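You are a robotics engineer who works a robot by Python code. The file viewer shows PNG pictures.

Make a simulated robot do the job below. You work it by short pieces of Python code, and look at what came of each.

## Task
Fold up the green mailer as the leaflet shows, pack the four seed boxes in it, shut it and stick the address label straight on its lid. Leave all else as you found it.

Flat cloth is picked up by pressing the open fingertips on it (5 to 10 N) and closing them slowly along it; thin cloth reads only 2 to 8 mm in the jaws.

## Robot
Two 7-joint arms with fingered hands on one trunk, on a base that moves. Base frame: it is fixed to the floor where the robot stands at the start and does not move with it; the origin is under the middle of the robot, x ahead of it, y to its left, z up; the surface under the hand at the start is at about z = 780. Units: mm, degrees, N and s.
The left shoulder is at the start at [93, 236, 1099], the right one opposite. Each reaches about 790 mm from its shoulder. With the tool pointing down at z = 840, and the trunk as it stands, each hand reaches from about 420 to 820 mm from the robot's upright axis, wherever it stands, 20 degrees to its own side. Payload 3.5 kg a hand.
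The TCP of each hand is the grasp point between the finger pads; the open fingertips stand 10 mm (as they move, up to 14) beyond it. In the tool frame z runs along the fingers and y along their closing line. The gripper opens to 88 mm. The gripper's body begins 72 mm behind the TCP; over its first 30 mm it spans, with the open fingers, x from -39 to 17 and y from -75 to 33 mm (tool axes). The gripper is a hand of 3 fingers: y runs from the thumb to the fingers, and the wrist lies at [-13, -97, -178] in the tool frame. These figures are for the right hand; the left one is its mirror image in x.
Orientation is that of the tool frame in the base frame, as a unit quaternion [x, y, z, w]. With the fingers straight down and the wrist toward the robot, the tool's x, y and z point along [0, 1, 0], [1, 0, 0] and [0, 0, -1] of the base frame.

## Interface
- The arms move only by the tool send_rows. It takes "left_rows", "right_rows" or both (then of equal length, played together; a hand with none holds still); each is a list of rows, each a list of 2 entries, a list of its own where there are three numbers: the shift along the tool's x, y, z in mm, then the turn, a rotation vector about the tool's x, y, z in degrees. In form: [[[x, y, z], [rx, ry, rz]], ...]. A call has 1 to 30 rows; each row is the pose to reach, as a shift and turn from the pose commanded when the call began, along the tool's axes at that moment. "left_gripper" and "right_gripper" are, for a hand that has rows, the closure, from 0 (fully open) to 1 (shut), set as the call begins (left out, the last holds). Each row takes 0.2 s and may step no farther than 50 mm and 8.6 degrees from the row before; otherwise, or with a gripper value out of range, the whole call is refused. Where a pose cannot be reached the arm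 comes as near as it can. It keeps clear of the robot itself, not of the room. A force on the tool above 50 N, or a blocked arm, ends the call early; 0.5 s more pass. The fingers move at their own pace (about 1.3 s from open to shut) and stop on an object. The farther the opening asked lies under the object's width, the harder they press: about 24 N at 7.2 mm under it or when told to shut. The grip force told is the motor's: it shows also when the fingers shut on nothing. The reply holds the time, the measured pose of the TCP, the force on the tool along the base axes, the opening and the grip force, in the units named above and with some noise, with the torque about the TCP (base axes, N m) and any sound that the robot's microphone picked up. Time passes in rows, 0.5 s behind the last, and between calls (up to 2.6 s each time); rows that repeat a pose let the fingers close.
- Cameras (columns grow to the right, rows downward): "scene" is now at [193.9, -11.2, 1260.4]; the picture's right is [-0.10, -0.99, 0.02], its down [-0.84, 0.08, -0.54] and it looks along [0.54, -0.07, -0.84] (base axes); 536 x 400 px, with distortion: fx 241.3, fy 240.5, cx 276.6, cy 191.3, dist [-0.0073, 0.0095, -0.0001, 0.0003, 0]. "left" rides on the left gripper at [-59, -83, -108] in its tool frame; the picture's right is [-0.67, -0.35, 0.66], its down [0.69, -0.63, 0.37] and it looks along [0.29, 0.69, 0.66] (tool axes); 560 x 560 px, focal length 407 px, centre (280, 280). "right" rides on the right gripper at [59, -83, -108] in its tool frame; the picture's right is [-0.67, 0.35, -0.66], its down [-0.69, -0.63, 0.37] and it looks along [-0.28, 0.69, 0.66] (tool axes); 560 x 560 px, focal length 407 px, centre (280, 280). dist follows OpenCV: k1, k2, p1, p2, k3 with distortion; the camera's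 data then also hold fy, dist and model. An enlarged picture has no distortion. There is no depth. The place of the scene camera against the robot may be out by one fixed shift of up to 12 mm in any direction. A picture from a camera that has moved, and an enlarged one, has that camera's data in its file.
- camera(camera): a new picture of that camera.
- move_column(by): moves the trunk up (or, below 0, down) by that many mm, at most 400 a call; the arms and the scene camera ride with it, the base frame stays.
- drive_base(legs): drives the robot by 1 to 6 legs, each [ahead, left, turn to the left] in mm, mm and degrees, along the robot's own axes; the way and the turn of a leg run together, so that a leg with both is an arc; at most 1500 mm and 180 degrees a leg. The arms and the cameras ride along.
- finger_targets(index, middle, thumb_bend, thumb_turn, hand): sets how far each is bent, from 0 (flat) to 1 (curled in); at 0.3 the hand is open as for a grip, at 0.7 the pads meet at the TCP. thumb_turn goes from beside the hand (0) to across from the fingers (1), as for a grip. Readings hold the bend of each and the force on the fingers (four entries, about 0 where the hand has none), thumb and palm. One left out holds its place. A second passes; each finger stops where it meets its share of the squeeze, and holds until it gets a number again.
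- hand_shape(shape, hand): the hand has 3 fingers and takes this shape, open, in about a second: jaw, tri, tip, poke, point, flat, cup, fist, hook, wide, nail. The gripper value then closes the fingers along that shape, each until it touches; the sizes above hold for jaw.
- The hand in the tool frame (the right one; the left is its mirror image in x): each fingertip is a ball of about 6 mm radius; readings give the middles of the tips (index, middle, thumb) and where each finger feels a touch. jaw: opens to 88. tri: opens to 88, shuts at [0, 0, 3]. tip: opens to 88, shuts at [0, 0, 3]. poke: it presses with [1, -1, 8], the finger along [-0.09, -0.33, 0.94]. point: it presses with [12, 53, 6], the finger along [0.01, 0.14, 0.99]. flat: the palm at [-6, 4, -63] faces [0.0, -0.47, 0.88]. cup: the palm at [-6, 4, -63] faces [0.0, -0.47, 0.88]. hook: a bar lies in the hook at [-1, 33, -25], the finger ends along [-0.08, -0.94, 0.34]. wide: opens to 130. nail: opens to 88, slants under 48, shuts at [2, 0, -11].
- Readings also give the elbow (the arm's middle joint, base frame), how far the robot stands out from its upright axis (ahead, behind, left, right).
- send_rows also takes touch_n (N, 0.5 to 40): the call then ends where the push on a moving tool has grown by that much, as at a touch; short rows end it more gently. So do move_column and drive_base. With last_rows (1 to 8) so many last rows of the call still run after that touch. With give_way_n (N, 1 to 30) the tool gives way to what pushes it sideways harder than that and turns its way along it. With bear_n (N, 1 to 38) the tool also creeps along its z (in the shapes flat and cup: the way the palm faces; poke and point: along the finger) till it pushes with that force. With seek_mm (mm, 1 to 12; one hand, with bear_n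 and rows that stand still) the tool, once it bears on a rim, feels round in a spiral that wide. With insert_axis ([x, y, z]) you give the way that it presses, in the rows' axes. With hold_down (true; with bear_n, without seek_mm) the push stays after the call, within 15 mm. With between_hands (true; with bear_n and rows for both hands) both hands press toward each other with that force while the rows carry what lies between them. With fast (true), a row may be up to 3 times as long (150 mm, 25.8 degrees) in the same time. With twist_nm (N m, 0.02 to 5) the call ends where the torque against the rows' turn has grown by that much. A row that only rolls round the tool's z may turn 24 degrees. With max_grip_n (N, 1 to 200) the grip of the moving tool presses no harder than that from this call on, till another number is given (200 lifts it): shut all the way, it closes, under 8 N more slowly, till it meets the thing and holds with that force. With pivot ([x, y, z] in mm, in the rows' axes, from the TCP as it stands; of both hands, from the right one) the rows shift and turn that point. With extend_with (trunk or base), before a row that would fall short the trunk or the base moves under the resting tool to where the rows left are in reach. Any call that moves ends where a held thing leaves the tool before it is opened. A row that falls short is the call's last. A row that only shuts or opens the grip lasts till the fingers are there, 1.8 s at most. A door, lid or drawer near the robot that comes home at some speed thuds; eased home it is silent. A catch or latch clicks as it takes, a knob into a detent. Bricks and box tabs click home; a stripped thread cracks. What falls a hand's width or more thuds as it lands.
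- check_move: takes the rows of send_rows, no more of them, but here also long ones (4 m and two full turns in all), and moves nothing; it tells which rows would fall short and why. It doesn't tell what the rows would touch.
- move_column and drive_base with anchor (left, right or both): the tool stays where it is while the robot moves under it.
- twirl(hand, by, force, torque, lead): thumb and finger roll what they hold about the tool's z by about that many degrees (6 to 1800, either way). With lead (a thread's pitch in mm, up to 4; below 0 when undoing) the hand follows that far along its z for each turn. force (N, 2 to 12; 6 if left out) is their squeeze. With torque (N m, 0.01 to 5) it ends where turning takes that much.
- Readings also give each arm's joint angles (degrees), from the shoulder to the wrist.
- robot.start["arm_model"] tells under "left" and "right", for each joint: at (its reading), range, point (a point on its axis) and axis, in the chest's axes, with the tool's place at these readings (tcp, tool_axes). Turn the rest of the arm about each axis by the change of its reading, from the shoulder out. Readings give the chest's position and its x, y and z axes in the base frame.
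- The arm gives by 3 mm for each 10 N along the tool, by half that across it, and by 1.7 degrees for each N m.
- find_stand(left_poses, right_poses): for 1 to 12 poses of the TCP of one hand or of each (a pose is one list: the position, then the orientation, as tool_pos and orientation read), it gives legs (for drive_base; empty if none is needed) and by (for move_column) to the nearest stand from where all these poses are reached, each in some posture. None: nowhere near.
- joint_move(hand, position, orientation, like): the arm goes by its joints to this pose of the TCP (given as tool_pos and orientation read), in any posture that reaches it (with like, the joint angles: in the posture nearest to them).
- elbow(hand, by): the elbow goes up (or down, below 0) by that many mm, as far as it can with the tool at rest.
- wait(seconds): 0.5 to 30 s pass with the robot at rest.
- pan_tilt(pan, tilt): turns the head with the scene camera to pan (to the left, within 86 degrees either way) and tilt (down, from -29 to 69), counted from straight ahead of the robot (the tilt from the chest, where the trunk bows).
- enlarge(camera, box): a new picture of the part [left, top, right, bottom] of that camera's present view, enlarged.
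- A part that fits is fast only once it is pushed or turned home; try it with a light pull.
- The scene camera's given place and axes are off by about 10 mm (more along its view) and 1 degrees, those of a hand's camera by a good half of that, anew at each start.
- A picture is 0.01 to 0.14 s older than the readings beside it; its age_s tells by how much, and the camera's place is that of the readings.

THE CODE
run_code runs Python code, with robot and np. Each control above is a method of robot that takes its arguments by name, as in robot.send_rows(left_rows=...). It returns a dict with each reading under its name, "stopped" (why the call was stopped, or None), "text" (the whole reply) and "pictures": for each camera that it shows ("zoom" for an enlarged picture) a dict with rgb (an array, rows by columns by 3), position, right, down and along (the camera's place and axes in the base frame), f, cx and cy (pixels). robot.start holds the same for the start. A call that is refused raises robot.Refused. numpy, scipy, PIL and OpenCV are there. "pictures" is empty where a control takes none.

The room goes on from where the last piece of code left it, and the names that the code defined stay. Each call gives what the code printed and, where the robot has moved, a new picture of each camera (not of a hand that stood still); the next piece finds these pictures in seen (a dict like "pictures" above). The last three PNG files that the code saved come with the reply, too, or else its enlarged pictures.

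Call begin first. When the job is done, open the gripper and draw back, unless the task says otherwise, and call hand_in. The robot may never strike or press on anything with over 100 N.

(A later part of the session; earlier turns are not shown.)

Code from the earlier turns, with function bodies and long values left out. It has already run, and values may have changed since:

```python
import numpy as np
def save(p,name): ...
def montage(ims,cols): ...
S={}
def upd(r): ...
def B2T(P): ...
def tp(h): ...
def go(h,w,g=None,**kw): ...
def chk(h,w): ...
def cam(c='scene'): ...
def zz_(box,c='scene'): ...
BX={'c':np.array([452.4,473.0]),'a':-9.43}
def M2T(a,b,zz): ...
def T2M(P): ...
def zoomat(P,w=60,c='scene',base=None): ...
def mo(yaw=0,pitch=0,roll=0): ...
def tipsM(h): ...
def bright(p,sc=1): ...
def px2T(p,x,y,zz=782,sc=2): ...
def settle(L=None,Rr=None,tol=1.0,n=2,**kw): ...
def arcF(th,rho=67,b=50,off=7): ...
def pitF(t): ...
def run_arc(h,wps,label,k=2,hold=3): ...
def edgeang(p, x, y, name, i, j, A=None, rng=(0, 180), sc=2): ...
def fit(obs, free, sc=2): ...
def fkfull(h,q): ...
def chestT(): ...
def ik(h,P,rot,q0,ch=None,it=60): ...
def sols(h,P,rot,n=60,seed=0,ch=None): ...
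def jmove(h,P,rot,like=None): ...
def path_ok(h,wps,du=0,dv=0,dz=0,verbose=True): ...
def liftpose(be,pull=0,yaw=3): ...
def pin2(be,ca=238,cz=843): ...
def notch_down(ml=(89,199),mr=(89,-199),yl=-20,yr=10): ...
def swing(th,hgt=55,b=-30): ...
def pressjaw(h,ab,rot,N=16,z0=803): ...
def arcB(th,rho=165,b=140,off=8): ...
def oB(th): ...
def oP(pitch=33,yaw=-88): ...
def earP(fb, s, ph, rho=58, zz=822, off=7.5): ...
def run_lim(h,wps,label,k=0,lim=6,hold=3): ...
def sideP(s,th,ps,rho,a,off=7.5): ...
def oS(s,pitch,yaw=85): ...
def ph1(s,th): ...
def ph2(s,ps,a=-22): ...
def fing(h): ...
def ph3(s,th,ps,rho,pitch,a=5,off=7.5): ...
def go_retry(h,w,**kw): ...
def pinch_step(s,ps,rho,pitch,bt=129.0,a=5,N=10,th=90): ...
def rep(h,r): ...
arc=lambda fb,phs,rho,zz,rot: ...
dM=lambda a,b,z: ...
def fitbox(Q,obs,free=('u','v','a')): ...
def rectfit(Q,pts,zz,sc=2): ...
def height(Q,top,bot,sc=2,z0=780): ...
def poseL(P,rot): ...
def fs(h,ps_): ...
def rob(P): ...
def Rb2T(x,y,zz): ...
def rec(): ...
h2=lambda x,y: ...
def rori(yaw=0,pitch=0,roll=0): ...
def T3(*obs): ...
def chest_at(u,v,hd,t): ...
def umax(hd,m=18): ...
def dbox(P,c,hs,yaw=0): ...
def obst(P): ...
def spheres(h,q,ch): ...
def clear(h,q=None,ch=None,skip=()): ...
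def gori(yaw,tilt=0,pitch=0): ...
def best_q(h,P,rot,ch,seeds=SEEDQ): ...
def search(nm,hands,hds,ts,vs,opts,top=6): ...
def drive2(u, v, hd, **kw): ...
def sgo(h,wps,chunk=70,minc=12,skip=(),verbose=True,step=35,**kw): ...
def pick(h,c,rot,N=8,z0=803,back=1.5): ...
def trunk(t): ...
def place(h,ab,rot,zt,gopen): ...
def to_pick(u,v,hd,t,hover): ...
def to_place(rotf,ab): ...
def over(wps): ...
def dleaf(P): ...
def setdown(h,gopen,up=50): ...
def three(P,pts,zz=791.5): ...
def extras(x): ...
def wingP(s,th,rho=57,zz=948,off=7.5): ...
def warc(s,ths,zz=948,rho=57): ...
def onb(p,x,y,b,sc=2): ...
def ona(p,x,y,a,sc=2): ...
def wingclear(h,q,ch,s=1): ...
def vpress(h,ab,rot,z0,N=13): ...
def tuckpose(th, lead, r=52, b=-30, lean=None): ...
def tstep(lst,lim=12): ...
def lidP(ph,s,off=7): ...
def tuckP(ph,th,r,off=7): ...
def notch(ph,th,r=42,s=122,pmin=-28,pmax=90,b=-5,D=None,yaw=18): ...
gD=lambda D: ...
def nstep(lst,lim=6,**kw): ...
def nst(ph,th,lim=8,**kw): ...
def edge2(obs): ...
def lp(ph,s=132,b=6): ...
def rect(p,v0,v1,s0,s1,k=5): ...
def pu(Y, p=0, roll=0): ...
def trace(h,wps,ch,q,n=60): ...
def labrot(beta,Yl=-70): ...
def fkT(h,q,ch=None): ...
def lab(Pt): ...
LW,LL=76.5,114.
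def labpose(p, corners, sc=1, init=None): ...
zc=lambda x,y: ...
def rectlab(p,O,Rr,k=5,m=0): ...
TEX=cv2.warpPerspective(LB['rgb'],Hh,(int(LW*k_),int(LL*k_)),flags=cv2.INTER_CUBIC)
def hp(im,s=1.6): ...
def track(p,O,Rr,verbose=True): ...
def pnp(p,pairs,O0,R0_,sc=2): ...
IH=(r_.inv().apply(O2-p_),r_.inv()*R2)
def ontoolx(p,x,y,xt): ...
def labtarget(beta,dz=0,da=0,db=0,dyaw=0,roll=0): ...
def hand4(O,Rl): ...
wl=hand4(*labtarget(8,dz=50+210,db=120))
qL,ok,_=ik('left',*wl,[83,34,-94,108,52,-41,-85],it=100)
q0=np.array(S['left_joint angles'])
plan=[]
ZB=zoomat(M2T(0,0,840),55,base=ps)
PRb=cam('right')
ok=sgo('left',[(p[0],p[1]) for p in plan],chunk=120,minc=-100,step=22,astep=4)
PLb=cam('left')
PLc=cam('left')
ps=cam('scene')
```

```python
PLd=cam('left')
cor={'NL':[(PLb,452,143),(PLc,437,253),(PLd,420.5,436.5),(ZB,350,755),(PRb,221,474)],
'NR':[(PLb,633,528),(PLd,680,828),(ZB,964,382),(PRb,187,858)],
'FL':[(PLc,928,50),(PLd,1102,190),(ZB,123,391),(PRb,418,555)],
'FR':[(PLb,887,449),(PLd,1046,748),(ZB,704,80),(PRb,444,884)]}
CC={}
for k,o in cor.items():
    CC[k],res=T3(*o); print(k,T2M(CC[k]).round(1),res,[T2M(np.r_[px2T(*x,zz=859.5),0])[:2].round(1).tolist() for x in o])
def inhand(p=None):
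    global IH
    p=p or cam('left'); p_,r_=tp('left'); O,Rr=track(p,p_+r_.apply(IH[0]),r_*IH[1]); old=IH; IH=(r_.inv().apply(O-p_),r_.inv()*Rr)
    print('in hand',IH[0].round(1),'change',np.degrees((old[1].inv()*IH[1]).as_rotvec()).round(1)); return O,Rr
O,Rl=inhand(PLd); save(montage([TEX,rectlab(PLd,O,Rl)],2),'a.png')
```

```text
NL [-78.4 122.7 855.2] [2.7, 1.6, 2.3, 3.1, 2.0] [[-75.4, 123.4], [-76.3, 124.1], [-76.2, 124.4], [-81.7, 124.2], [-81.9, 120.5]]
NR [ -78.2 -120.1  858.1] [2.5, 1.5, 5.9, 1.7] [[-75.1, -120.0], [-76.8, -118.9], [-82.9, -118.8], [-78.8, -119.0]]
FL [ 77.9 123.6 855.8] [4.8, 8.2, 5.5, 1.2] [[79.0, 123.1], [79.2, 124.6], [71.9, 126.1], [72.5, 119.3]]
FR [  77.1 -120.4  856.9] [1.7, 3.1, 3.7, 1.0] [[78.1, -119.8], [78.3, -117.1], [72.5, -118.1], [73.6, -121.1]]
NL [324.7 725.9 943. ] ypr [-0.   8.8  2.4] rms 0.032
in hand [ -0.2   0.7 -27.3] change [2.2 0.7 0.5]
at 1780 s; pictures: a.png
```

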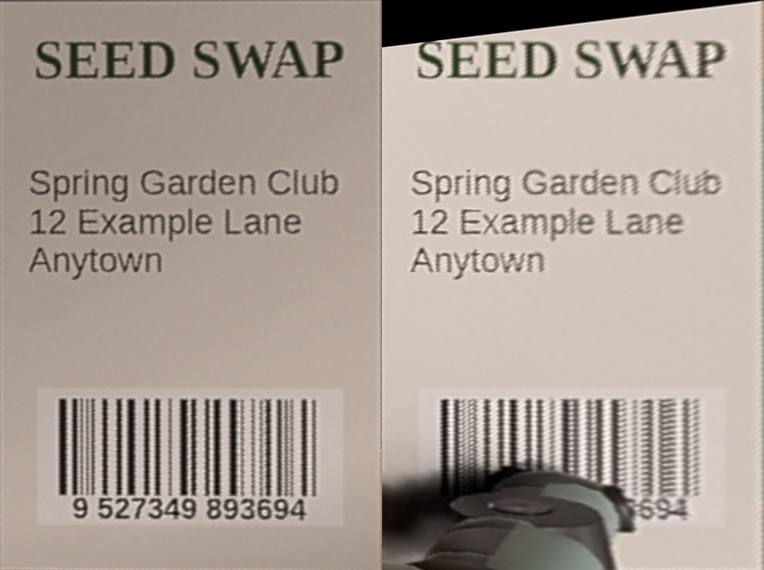

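```python
BX['c']=M2T(1,2,0)[:2]; ZL=858.0
w1=hand4(*labtarget(14,dz=45,db=30)); w2=hand4(*labtarget(19,dz=20))
ok=sgo('left',[w1,w2],chunk=70,minc=-100,step=12,astep=3,touch_n=3)
settle(L=w2)
O,Rl=inhand(); print('far L/R',T2M(O+Rl.apply([LL,0,0])).round(1),T2M(O+Rl.apply([LL,-LW,0])).round(1),'box yaw',BX['a'])
ps=cam('scene'); ZC=zoomat(M2T(0,0,860),65,base=ps); save(bright(ZC,2),'a.png'); save(bright(cam('right'),2),'b.png')
```

```text
[335. 656. 934.] [80.0, 50.0, -92.0, 132.0, 39.0, -53.0, -74.0] {'leaf': 542, 'disp': 815, 'wall': 492, 'table': 135, 'tray': 57} err 1.2
[336. 614. 927.] [81.0, 43.0, -91.0, 123.0, 40.0, -48.0, -75.0] {'leaf': 502, 'disp': 778, 'wall': 493, 'table': 129, 'tray': 49} err 1.6
[338. 581. 914.] [82.0, 39.0, -92.0, 115.0, 43.0, -41.0, -78.0] {'leaf': 470, 'disp': 748, 'wall': 496, 'table': 118, 'tray': 38} err 3.0
NL [328.4 607.2 916.3] ypr [-0.3 18.8  0.2] rms 0.031
in hand [ -1.2  -1.  -26.8] change [-0.2  0.2  0.2]
far L/R [ 57.8  17.2 879.5] [ 57.9 -59.3 879.3] box yaw -0.5319523256861639
at 1787 s; pictures: scene, left, a.png, b.png
```

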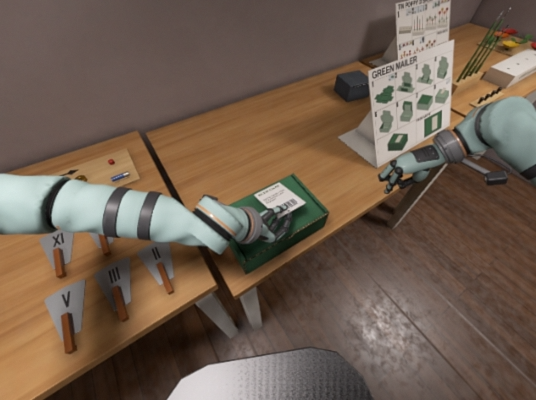

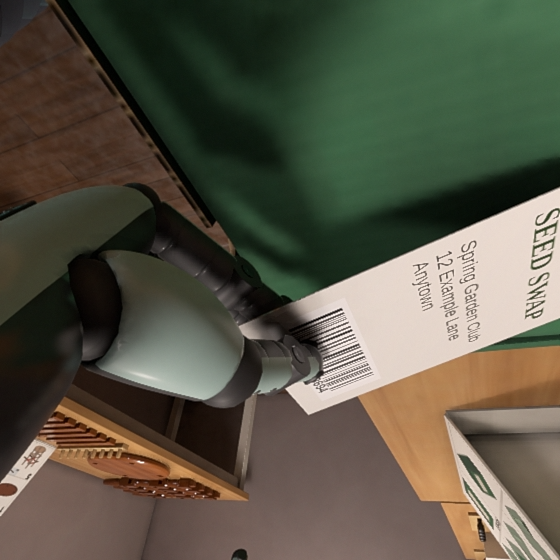

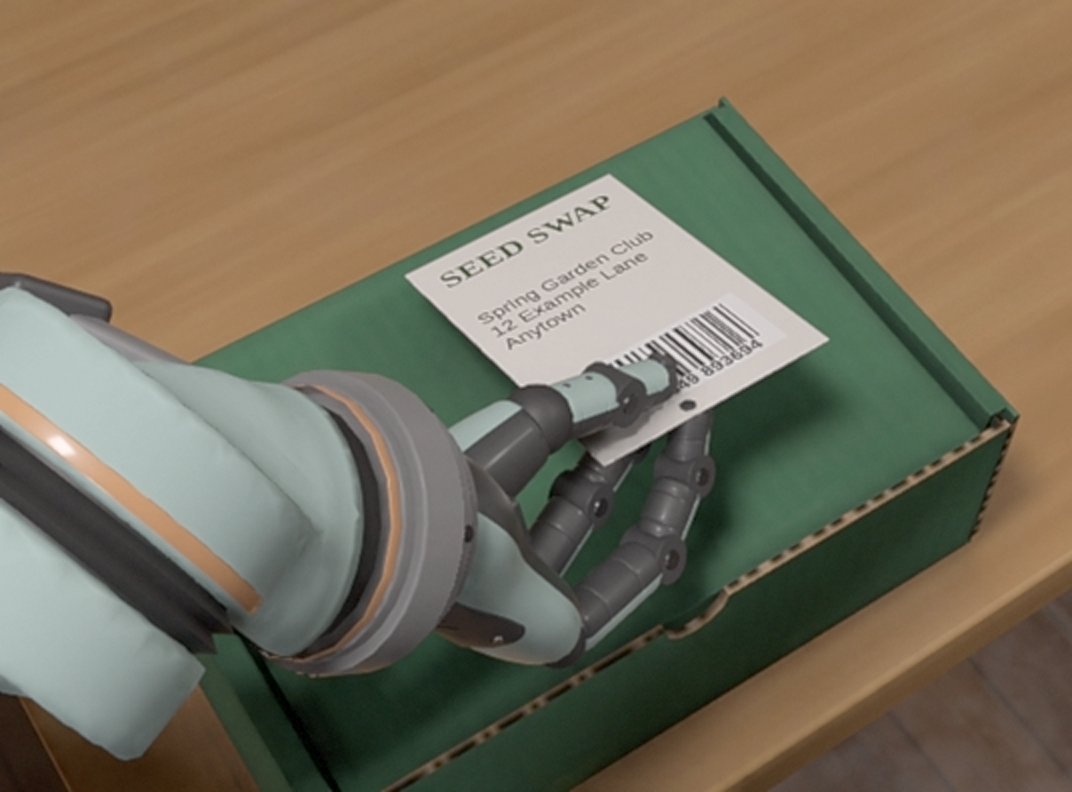

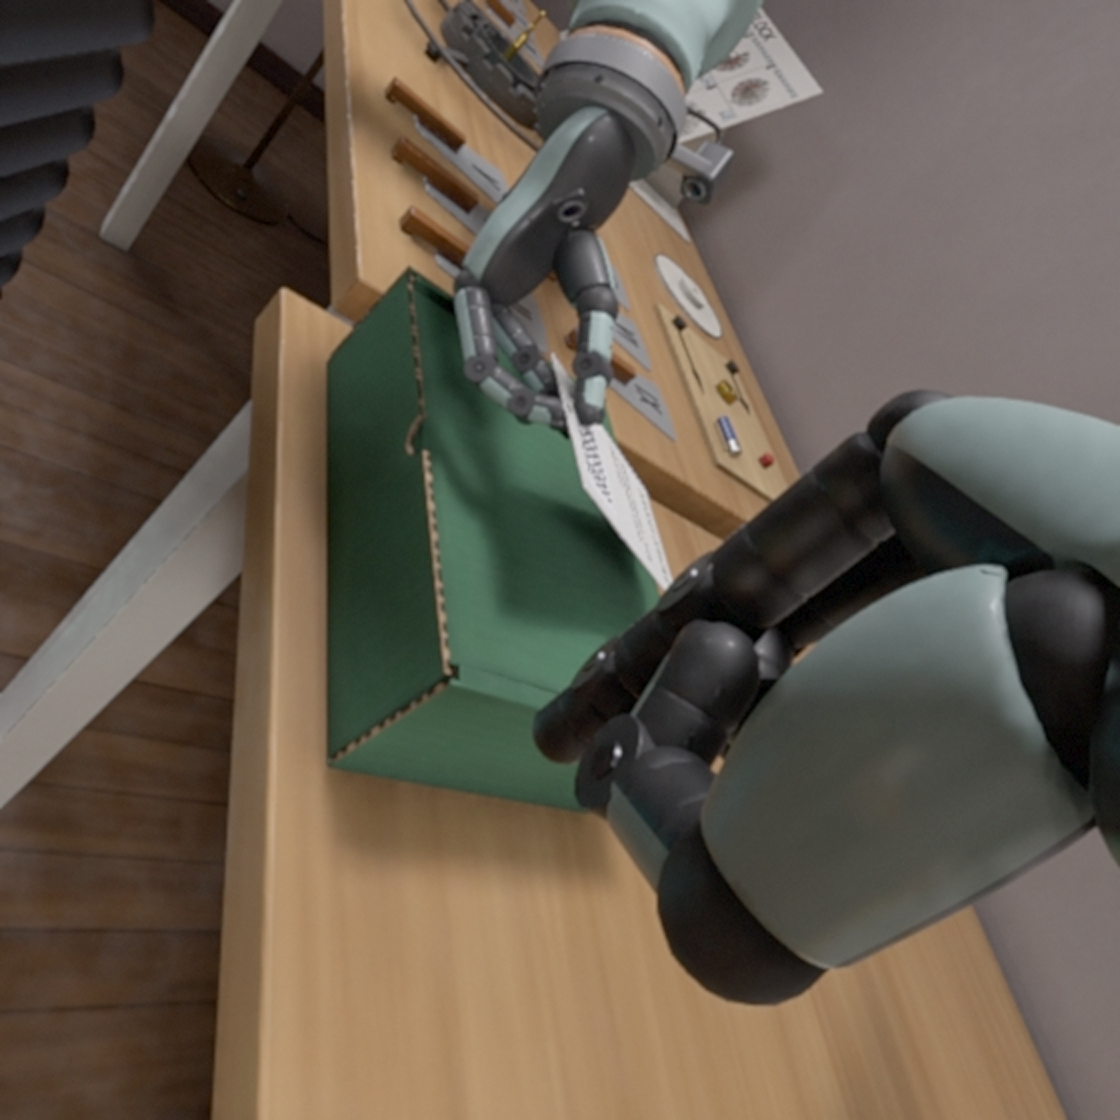

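```python
PR2=cam('right')
for nm,a_,b_ in (('PIP',(672,562),(479,367)),('DIP',(702,477),(520,404)),('iPIP',(600,505),(524,357)),('NR',(830,340),(584,488)),('NL',(604,467),(553,352)),('boxNR',(1020,414),(447,680))):
    X,res=T3((ZC,*a_),(PR2,*b_)); print(nm,T2M(X).round(1),res)
print('left cam NR',T2M(O+Rl.apply([0,-LW,0])).round(1),'NL',T2M(O).round(1))
O4,R4=labpose(ZC,{'NL':(604,467),'NR':(830,340),'FL':(405,276),'FR':(610,173)},sc=2,init=(O,Rl))
TIPR=np.array([2.7,4.0,3.5]); print(S['right_fingertips'])
RP=mo(72,12)
def rp(a,b,zz,rot=None): rot=rot or RP; return (M2T(a,b,zz)-rot.apply(TIPR),rot)
r=chk('right',[rp(30,-130,950),rp(48,-40,915),rp(48,-20,868)])
for nm,o in (('wrist',(-13,-97,-178)),('cam',(59,-83,-108)),('thumb',(8.5,2,-32)),('thumbMP',(10,-35,-55))): w=rp(48,-20,868); print(nm,T2M(w[0]+w[1].apply(o)).round())
```

```text
PIP [-79.9   9.4 893.3] [3.3, 2.2]
DIP [-66.   -9.9 900.2] [2.6, 1.7]
iPIP [-60.4  20.  903.4] [1.6, 1.0]
NR [-55.4 -60.6 914.2] [2.2, 1.7]
NL [-55.8  16.2 914.7] [3.1, 2.0]
boxNR [ -82.3 -121.7  859.7] [1.4, 1.3]
left cam NR [-50.  -59.7 916. ] NL [-50.2  16.8 916.3]
NL [320.5 607.8 915.7] ypr [ 0.1 18.4  0.1] res [ 0.   0.1 -0.  -0.1 -0.  -0.1  0.   0.1]
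[[2.1, 0.6, 2.8], [-7.3, -2.9, -38.6], [5.7, -2.1, -34.0]]
every row is in reach
right fingertips at the last pose, as now bent (base frame): [[602.0, 376.0, 868.0], [601.0, 362.0, 909.0], [593.0, 371.0, 904.0]]
wrist [  21. -155. 1025.]
cam [ -39. -106.  959.]
thumb [ 40. -27. 902.]
thumbMP [ 26. -66. 917.]
at 1787 s; pictures: scene
```

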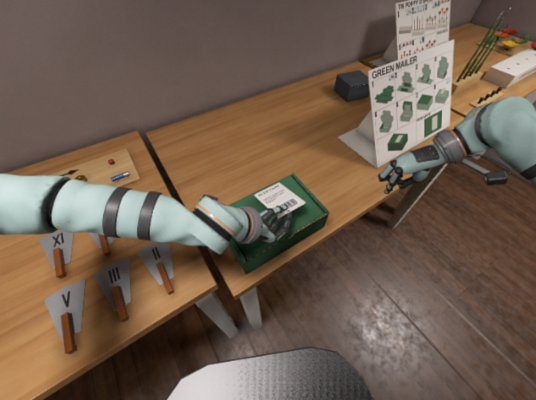

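```python
TIPR=np.array([1.8,0.8,2.6])
ok=sgo('right',[rp(0,-140,960),rp(48,-30,920)],chunk=90,minc=-100,step=25,touch_n=3)
if ok:
    w3=hand4(*labtarget(19,dz=5,da=0.5)); r=go('left',w3,step=3,touch_n=2,quiet=True,hold=2); settle(L=w3,tol=0.8)
    O,Rl=inhand(); print('far L/R',T2M(O+Rl.apply([LL,0,0])).round(1),T2M(O+Rl.apply([LL,-LW,0])).round(1))
    ps=cam('scene'); ZC=zoomat(M2T(10,-20,860),50,base=ps); save(bright(ZC,2),'a.png'); PR2=cam('right'); save(bright(PR2,2),'b.png')
```

```text
[306. 423. 966.] [46.0, 61.0, -27.0, 89.0, 143.0, -96.0, -35.0] {'leaf': 234, 'disp': 538, 'wall': 655, 'table': 244, 'tray': 172} err 4.0
[377. 447. 960.] [59.0, 48.0, -34.0, 71.0, 142.0, -103.0, -39.0] {'leaf': 183, 'disp': 490, 'wall': 577, 'table': 236, 'tray': 159} err 3.0
[404. 505. 943.] [60.0, 41.0, -36.0, 74.0, 134.0, -96.0, -37.0] {'leaf': 202, 'disp': 506, 'wall': 553, 'table': 219, 'tray': 139} err 2.0
[427. 558. 924.] [61.0, 34.0, -38.0, 72.0, 127.0, -91.0, -36.0] {'leaf': 231, 'disp': 525, 'wall': 529, 'table': 201, 'tray': 121} err 1.4
NL [326.5 607.7 901. ] ypr [-0.6 18.8 -0.3] rms 0.031
in hand [  0.5   1.  -25.9] change [-0.1 -0.1 -0.2]
far L/R [ 55.8  17.2 864.4] [ 55.9 -59.3 864.8]
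at 1804 s; pictures: scene, right, left, a.png, b.png
```

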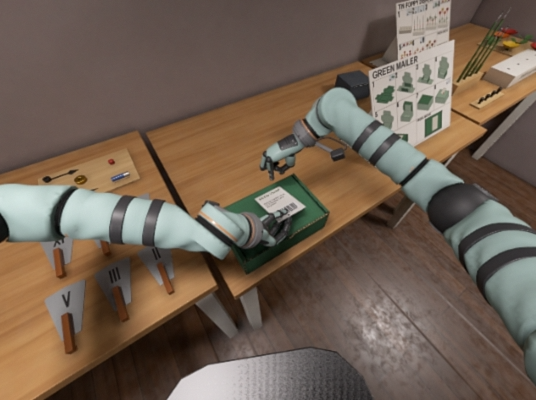

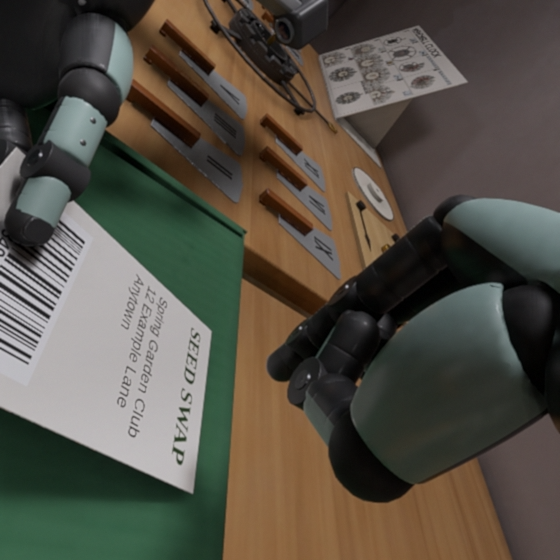

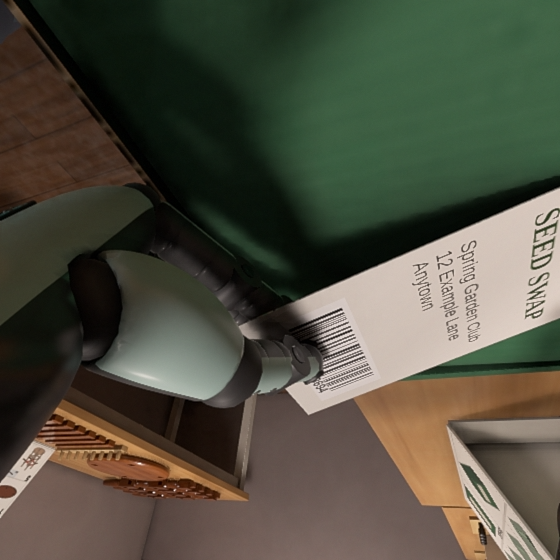

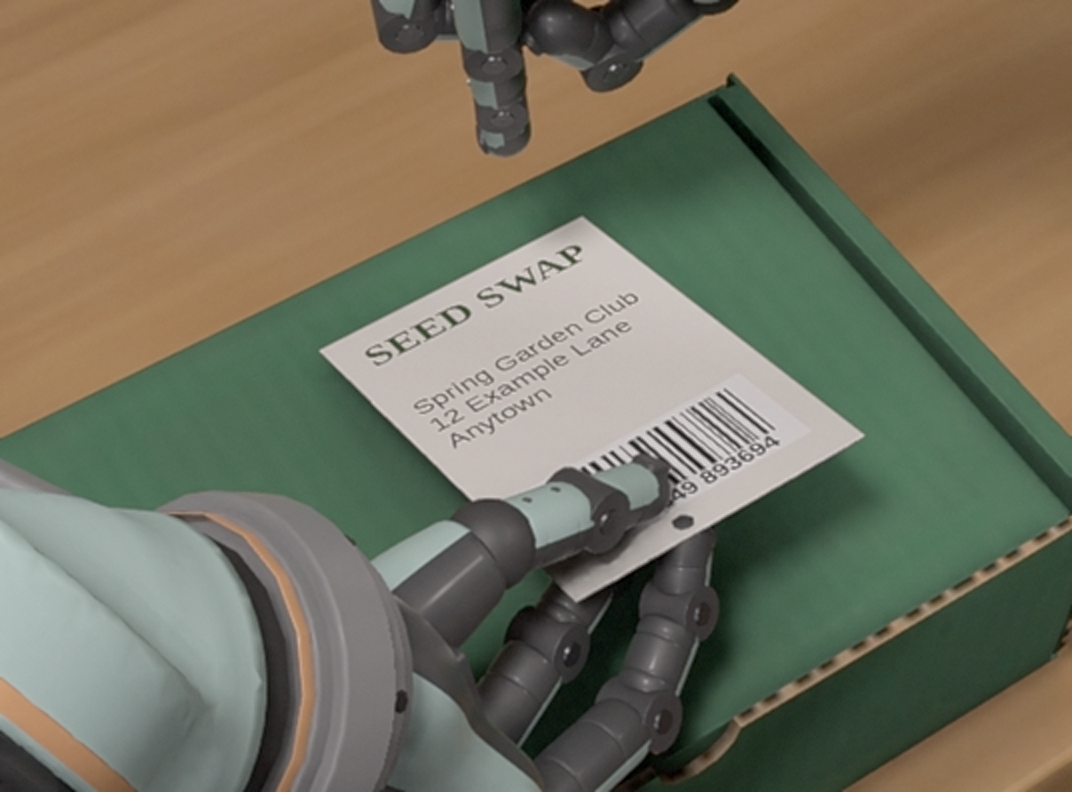

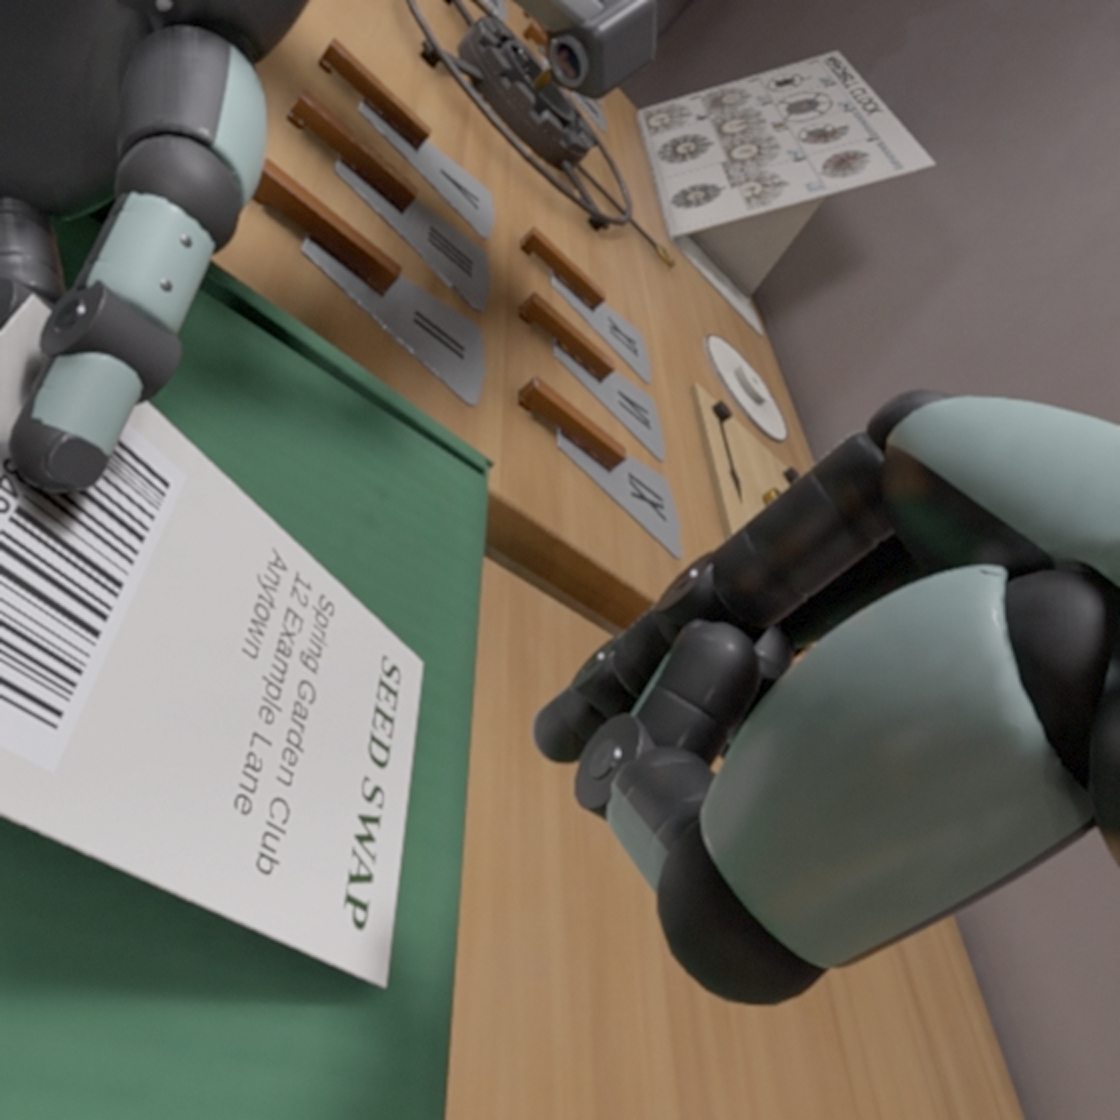

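```python
A_,ra=T3((ZC,319,351),(PR2,424,662)); B_,rb=T3((ZC,584,216),(PR2,386,989)); print(T2M(A_).round(1),ra,T2M(B_).round(1),rb)
m2=lambda p,x,y,zz: T2M(np.r_[px2T(p,x,y,zz),zz])[:2]
for p,nm,l1,l2 in ((ZC,'scene',((0,437),(700,99)),((319,351),(584,216))),(PR2,'right',((486,500),(446,1110)),((424,662),(386,989)))):
    e=[m2(p,*q,858) for q in l1]; f=[m2(p,*q,864.5) for q in l2]
    ang=lambda e:np.degrees(np.arctan2(e[1][0]-e[0][0],e[0][1]-e[1][1]))
    print(nm,np.round(e,1).tolist(),ang(e).round(2),np.round(f,1).tolist(),ang(f).round(2))
print(m2(ZC,733,73,858).round(1),m2(PR2,494,463,858).round(1),tipsM('right')[0])
```

```text
[ 53.6  17.8 861.9] [5.4, 5.2] [ 54.  -59.3 862.6] [5.2, 6.9]
scene [[71.4, 93.1], [70.6, -108.5]] -0.22 [[48.8, 19.1], [49.6, -57.7]] 0.63
right [[76.0, 99.5], [77.3, -75.6]] 0.43 [[55.0, 16.7], [55.8, -59.5]] 0.59
[  73.5 -121.3] [ 78.3 121.2] [ 47.4 -30.4 920.6]
at 1804 s; pictures: none, as the robot has not moved
```

```python
IH0=IH
def lower(dz):
    global IH
    keep=IH; IH=IH0; w=hand4(*labtarget(19,dz=dz,da=0.7,db=0.5,dyaw=-0.3)); IH=keep
    r=go('left',w,step=1.5,touch_n=1.5,quiet=True,hold=3); settle(L=w,tol=1.0,n=1,touch_n=1.5)
    O,Rl=inhand(); print(dz,'far L/R',T2M(O+Rl.apply([LL,0,0])).round(1),T2M(O+Rl.apply([LL,-LW,0])).round(1),B2T(S['left_mean force']).round(2),S['left_finger forces'],'tot',np.degrees((IH0[1].inv()*IH[1]).as_rotvec()).round(1)); return O,Rl
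O,Rl=lower(1); O,Rl=lower(-1.5)
PR2=cam('right'); save(bright(zz_([60,280,300,520],'right'),2),'b.png')
```

```text
NL [329.  610.2 896.6] ypr [-1.2 19.1 -0.2] rms 0.031
in hand [  1.1   0.9 -28. ] change [-0.2 -0.3 -0.2]
1 far L/R [ 58.1  18.6 859.4] [ 57.3 -57.9 859.6] [-0.04 -0.01 -0.11] [3.0, 1.0, 0.0, 0.0, 4.0, 0.0] tot [-0.2 -0.3 -0.2]
NL [327.  609.6 895.2] ypr [-0.7 18.2 -0.2] rms 0.031
in hand [  1.    0.1 -26.8] change [-0.  -0.6  0.4]
-1.5 far L/R [ 56.7  18.8 859.6] [ 56.5 -57.7 859.9] [ 0.3   0.05 -0.38] [2.7, 1.1, 0.0, 0.1, 4.0, 0.0] tot [-0.2 -1.   0.2]
at 1808 s; pictures: scene, left, b.png
```

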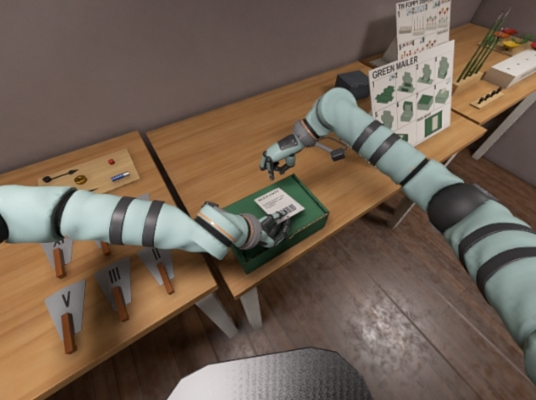

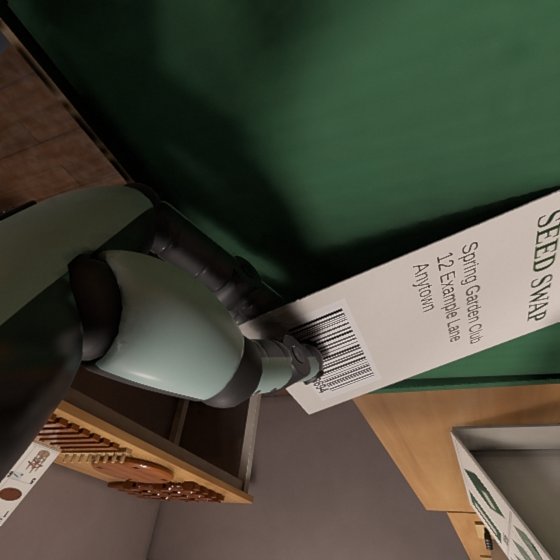

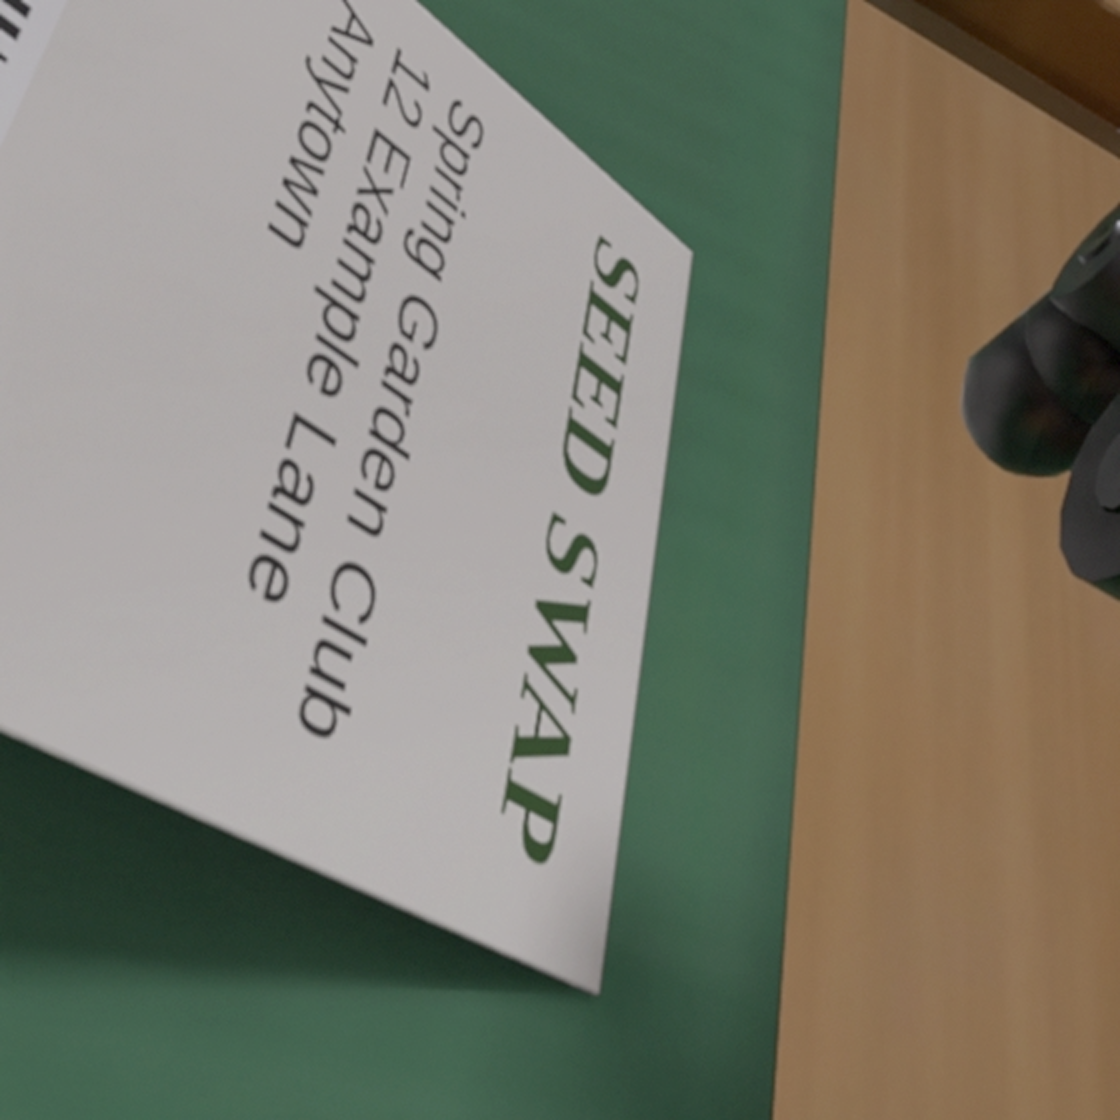

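```python
w=rp(46.5,-15,880); r=go('right',w,step=10,touch_n=1.5,quiet=True,hold=2); settle(Rr=w,tol=0.9); print(tipsM('right')[0],T2M(tp('right')[0]+tp('right')[1].apply(TIPR)).round(1))
r=go('right',rp(46.5,-15,864),step=1,touch_n=0.8,quiet=True); print(tipsM('right')[0],S['right_finger forces'],r['stopped'],r.get('right_touch'))
r=upd(robot.send_rows(right_rows=[[[0,0,0],[0,0,0]]]*8,bear_n=3,hold_down=True)); print(tipsM('right')[0],S['right_finger forces'],B2T(S['right_mean force']).round(1),S['left_finger forces']); extras(r)
O,Rl=inhand(); print('far L/R',T2M(O+Rl.apply([LL,0,0])).round(1),T2M(O+Rl.apply([LL,-LW,0])).round(1))
PR2=cam('right'); save(bright(PR2,2),'b.png')
```

```text
[ 47.4 -13.7 880.2] [ 47.7 -13.6 880.4]
right p [425.6 572.7 872.5] z [ 0.07  0.2  -0.98] y [0.31 0.93 0.21] F [0.4 0.1 0.4] gap 0.0 ff [0.0, 0.0, 0.0, 0.0, 0.0, 0.1] elb [ 110.  421. 1018.]
STOPPED stopped in row 13 (right hand): the force on the tool changed by as much as was asked; the commanded pose now lies on the row's line, as far along as the tool got
   left_touch : [[-5.6, -1.0, 2.6], [8.7, 0.3, 2.9], [-1.7, -1.6, 3.6]]
   right joints allow a turn about the tool's z of : [160.0, -60.0]
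   stops so far : 1
   stopped in row 13 (right hand) : the force on the tool changed by as much as was asked; the commanded pose now lies on the row's line, as far along as the tool got
[ 45.7 -15.  869.9] [0.0, 0.0, 0.0, 0.0, 0.0, 0.1] stopped in row 13 (right hand): the force on the tool changed by as much as was asked; the commanded pose now lies on the row's line, as far along as the tool got None
[ 45.6 -14.6 869.6] [3.6, 0.0, 0.0, 0.0, 0.1, 0.1] [ 0.3 -0.1  2.8] [3.0, 1.4, 0.1, 0.0, 3.9, 0.0]
NL [327.  609.7 895.2] ypr [-1.2 18.3 -0.3] rms 0.083
in hand [  0.9   0.1 -26.8] change [ 0.   0.1 -0.4]
far L/R [ 56.6  18.1 859.4] [ 55.9 -58.4 859.9]
at 1817 s; pictures: scene, right, b.png
```

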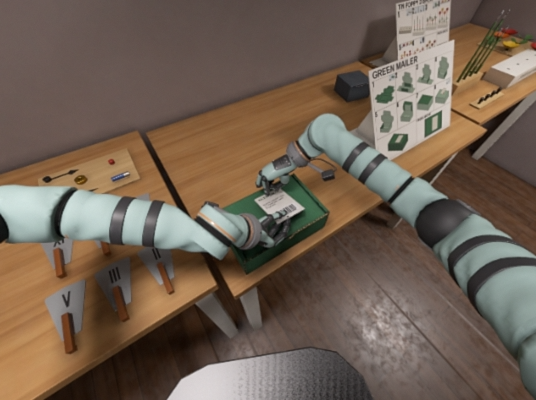

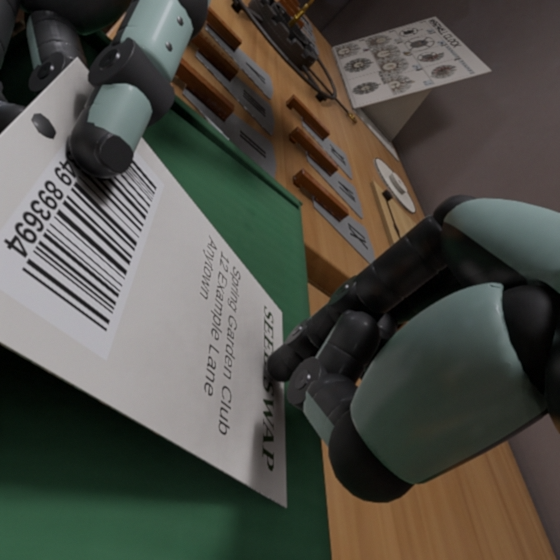

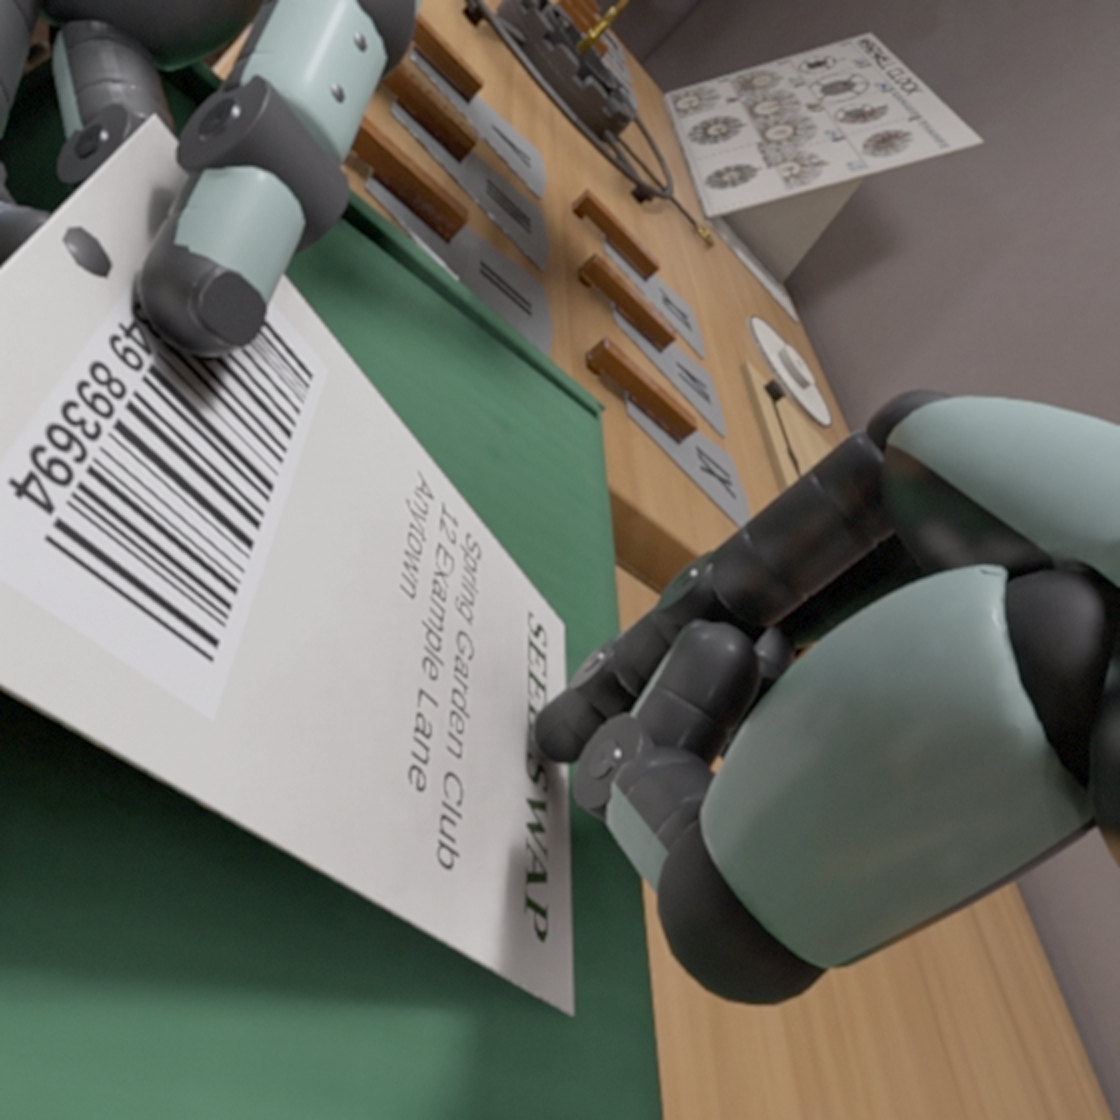

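```python
print(S['left_bend'])
r=upd(robot.finger_targets(thumb_bend=0.45,hand='left')); print(tipsM('left'),S['left_finger forces'],S['right_finger forces'],tipsM('right')[0]); extras(r)
def labnow(O,Rl,c='left'):
    O,Rl=track(cam(c),O,Rl); print('   far L/R',T2M(O+Rl.apply([LL,0,0])).round(1),T2M(O+Rl.apply([LL,-LW,0])).round(1),'near L',T2M(O).round(1)); return O,Rl
O,Rl=labnow(O,Rl)
P0,R0h=tp('left')
r=go('left',(P0+dM(-8,0,-1),R0h),step=1.5,quiet=True,hold=2); print(tipsM('left')[:2].tolist(),S['left_finger forces'],S['right_finger forces'],tipsM('right')[0]); extras(r)
O,Rl=labnow(O,Rl)
PR2=cam('right'); save(bright(PR2,2),'b.png')
```

```text
[0.69, 0.7, 0.7, 1.0]
[[-36.8  -6.5 886.9]
 [-51.6 -11.5 888.6]
 [-30.1  -9.9 914.6]] [0.4, 0.0, 0.0, 0.0, 0.0, 0.0] [3.5, 0.0, 0.1, 0.0, 0.0, 0.1] [ 45.7 -14.5 869.7]
NL [328.6 610.2 899.6] ypr [-1.4 20.7 -0.4] rms 0.103
   far L/R [ 56.6  18.1 859.4] [ 55.6 -58.3 859.9] near L [-50.1  19.8 899.6]
[[-43.9, -6.1, 886.2], [-57.8, -11.2, 888.6]] [0.4, 0.0, 0.0, 0.1, 0.0, 0.0] [2.4, 0.1, 0.0, 0.0, 0.0, 0.0] [ 44.5 -15.4 868. ]
NL [327.9 609.4 896.4] ypr [-1.  18.8 -0.4] rms 0.039
   far L/R [ 57.2  18.2 859.6] [ 56.8 -58.3 860.1] near L [-50.7  19.  896.4]
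at 1820 s; pictures: scene, left, b.png
```

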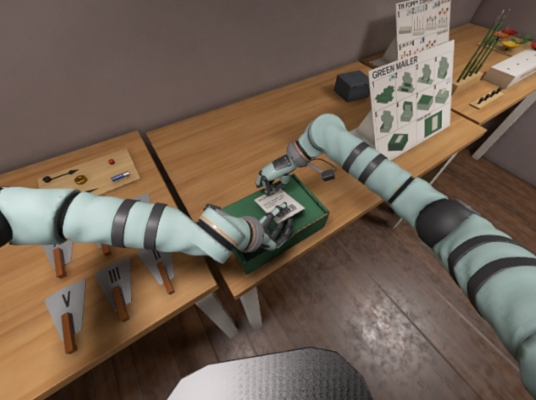

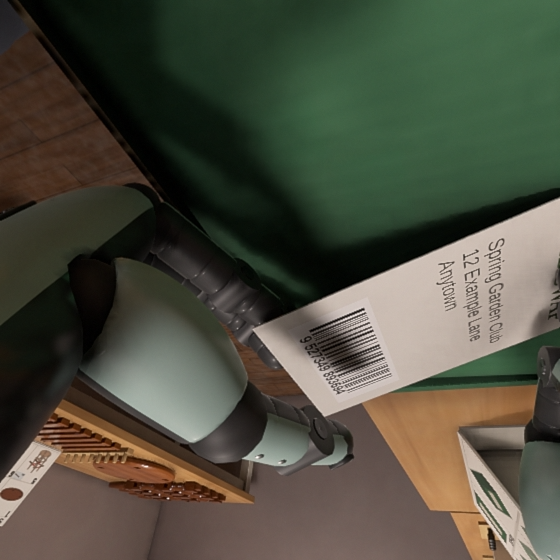

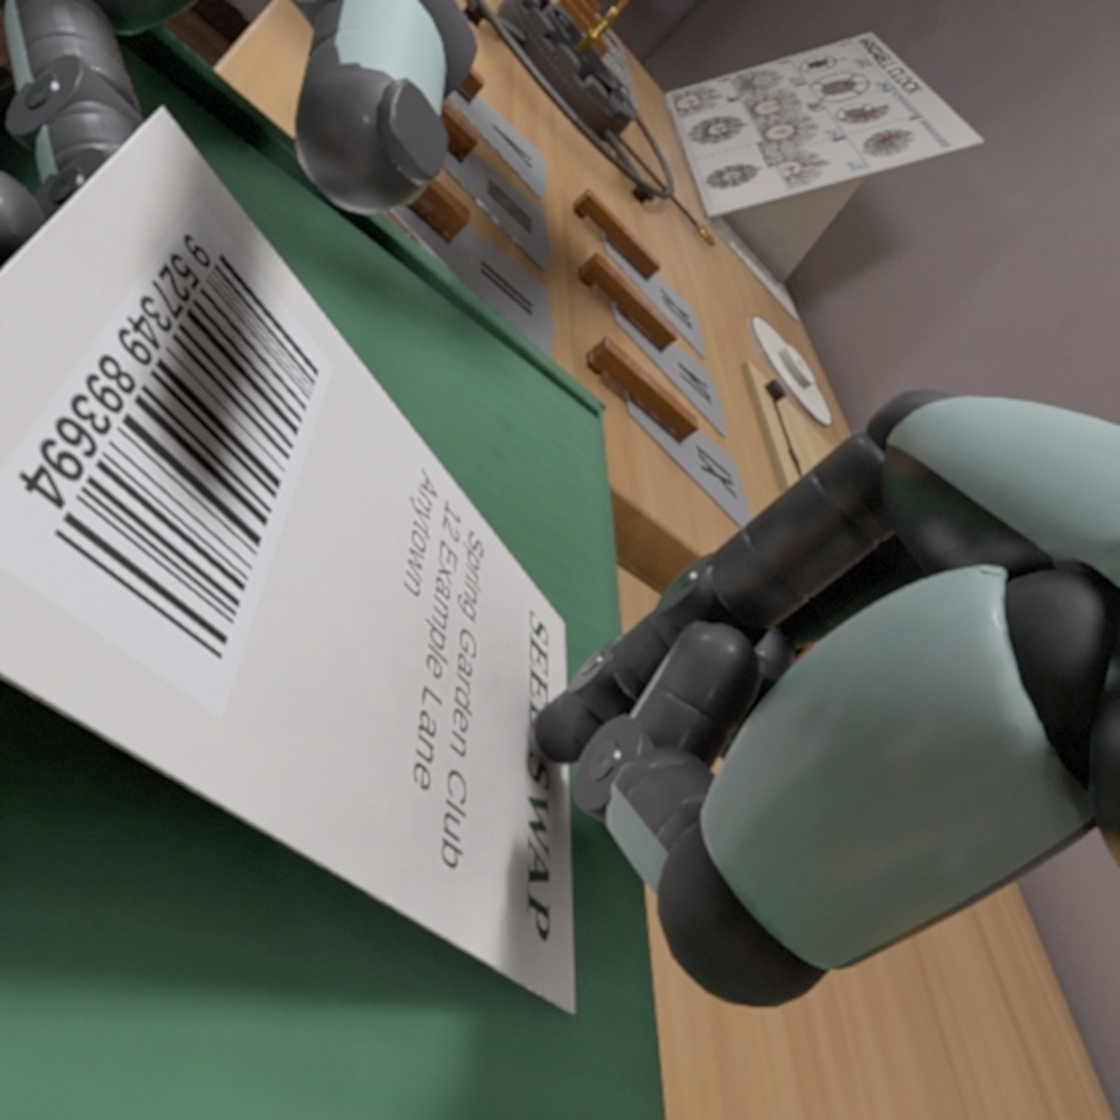

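```python
for da,dz in ((-13,-3),(-17,-6)):
    r=go('left',(P0+dM(da,0,dz),R0h),step=1,quiet=True,hold=3,touch_n=3); print(da,tipsM('left')[:2].tolist(),S['left_finger forces'],S['right_finger forces'],tipsM('right')[0],r['stopped']); extras(r)
    if r['stopped']: break
    try: O,Rl=labnow(O,Rl)
    except Exception as e: print(e)
PR2=cam('right'); save(bright(PR2,2),'b.png')
```

```text
-13 [[-53.0, -6.3, 882.3], [-65.4, -11.6, 885.5]] [0.1, 0.0, 0.0, 0.0, 0.1, 0.0] [1.7, 0.0, 0.0, 0.0, 0.0, 0.1] [ 46.2 -12.3 868.8] None
NL [325.4 609.4 890.3] ypr [-0.8 15.5 -0.2] rms 0.024
   far L/R [ 56.7  18.5 859.9] [ 56.5 -58.  860.2] near L [-53.2  19.  890.3]
-17 [[-56.9, -6.6, 878.6], [-69.3, -11.8, 881.8]] [0.3, 0.1, 0.0, 0.1, 0.1, 0.0] [3.5, 0.0, 0.1, 0.0, 0.0, 0.0] [ 46.2 -12.  868.3] None
NL [323.6 610.1 886.1] ypr [-0.7 13.5 -0.2] rms 0.026
   far L/R [ 55.8  19.2 859.5] [ 55.6 -57.3 859.8] near L [-55.   19.7 886.1]
at 1825 s; pictures: scene, left, b.png
```

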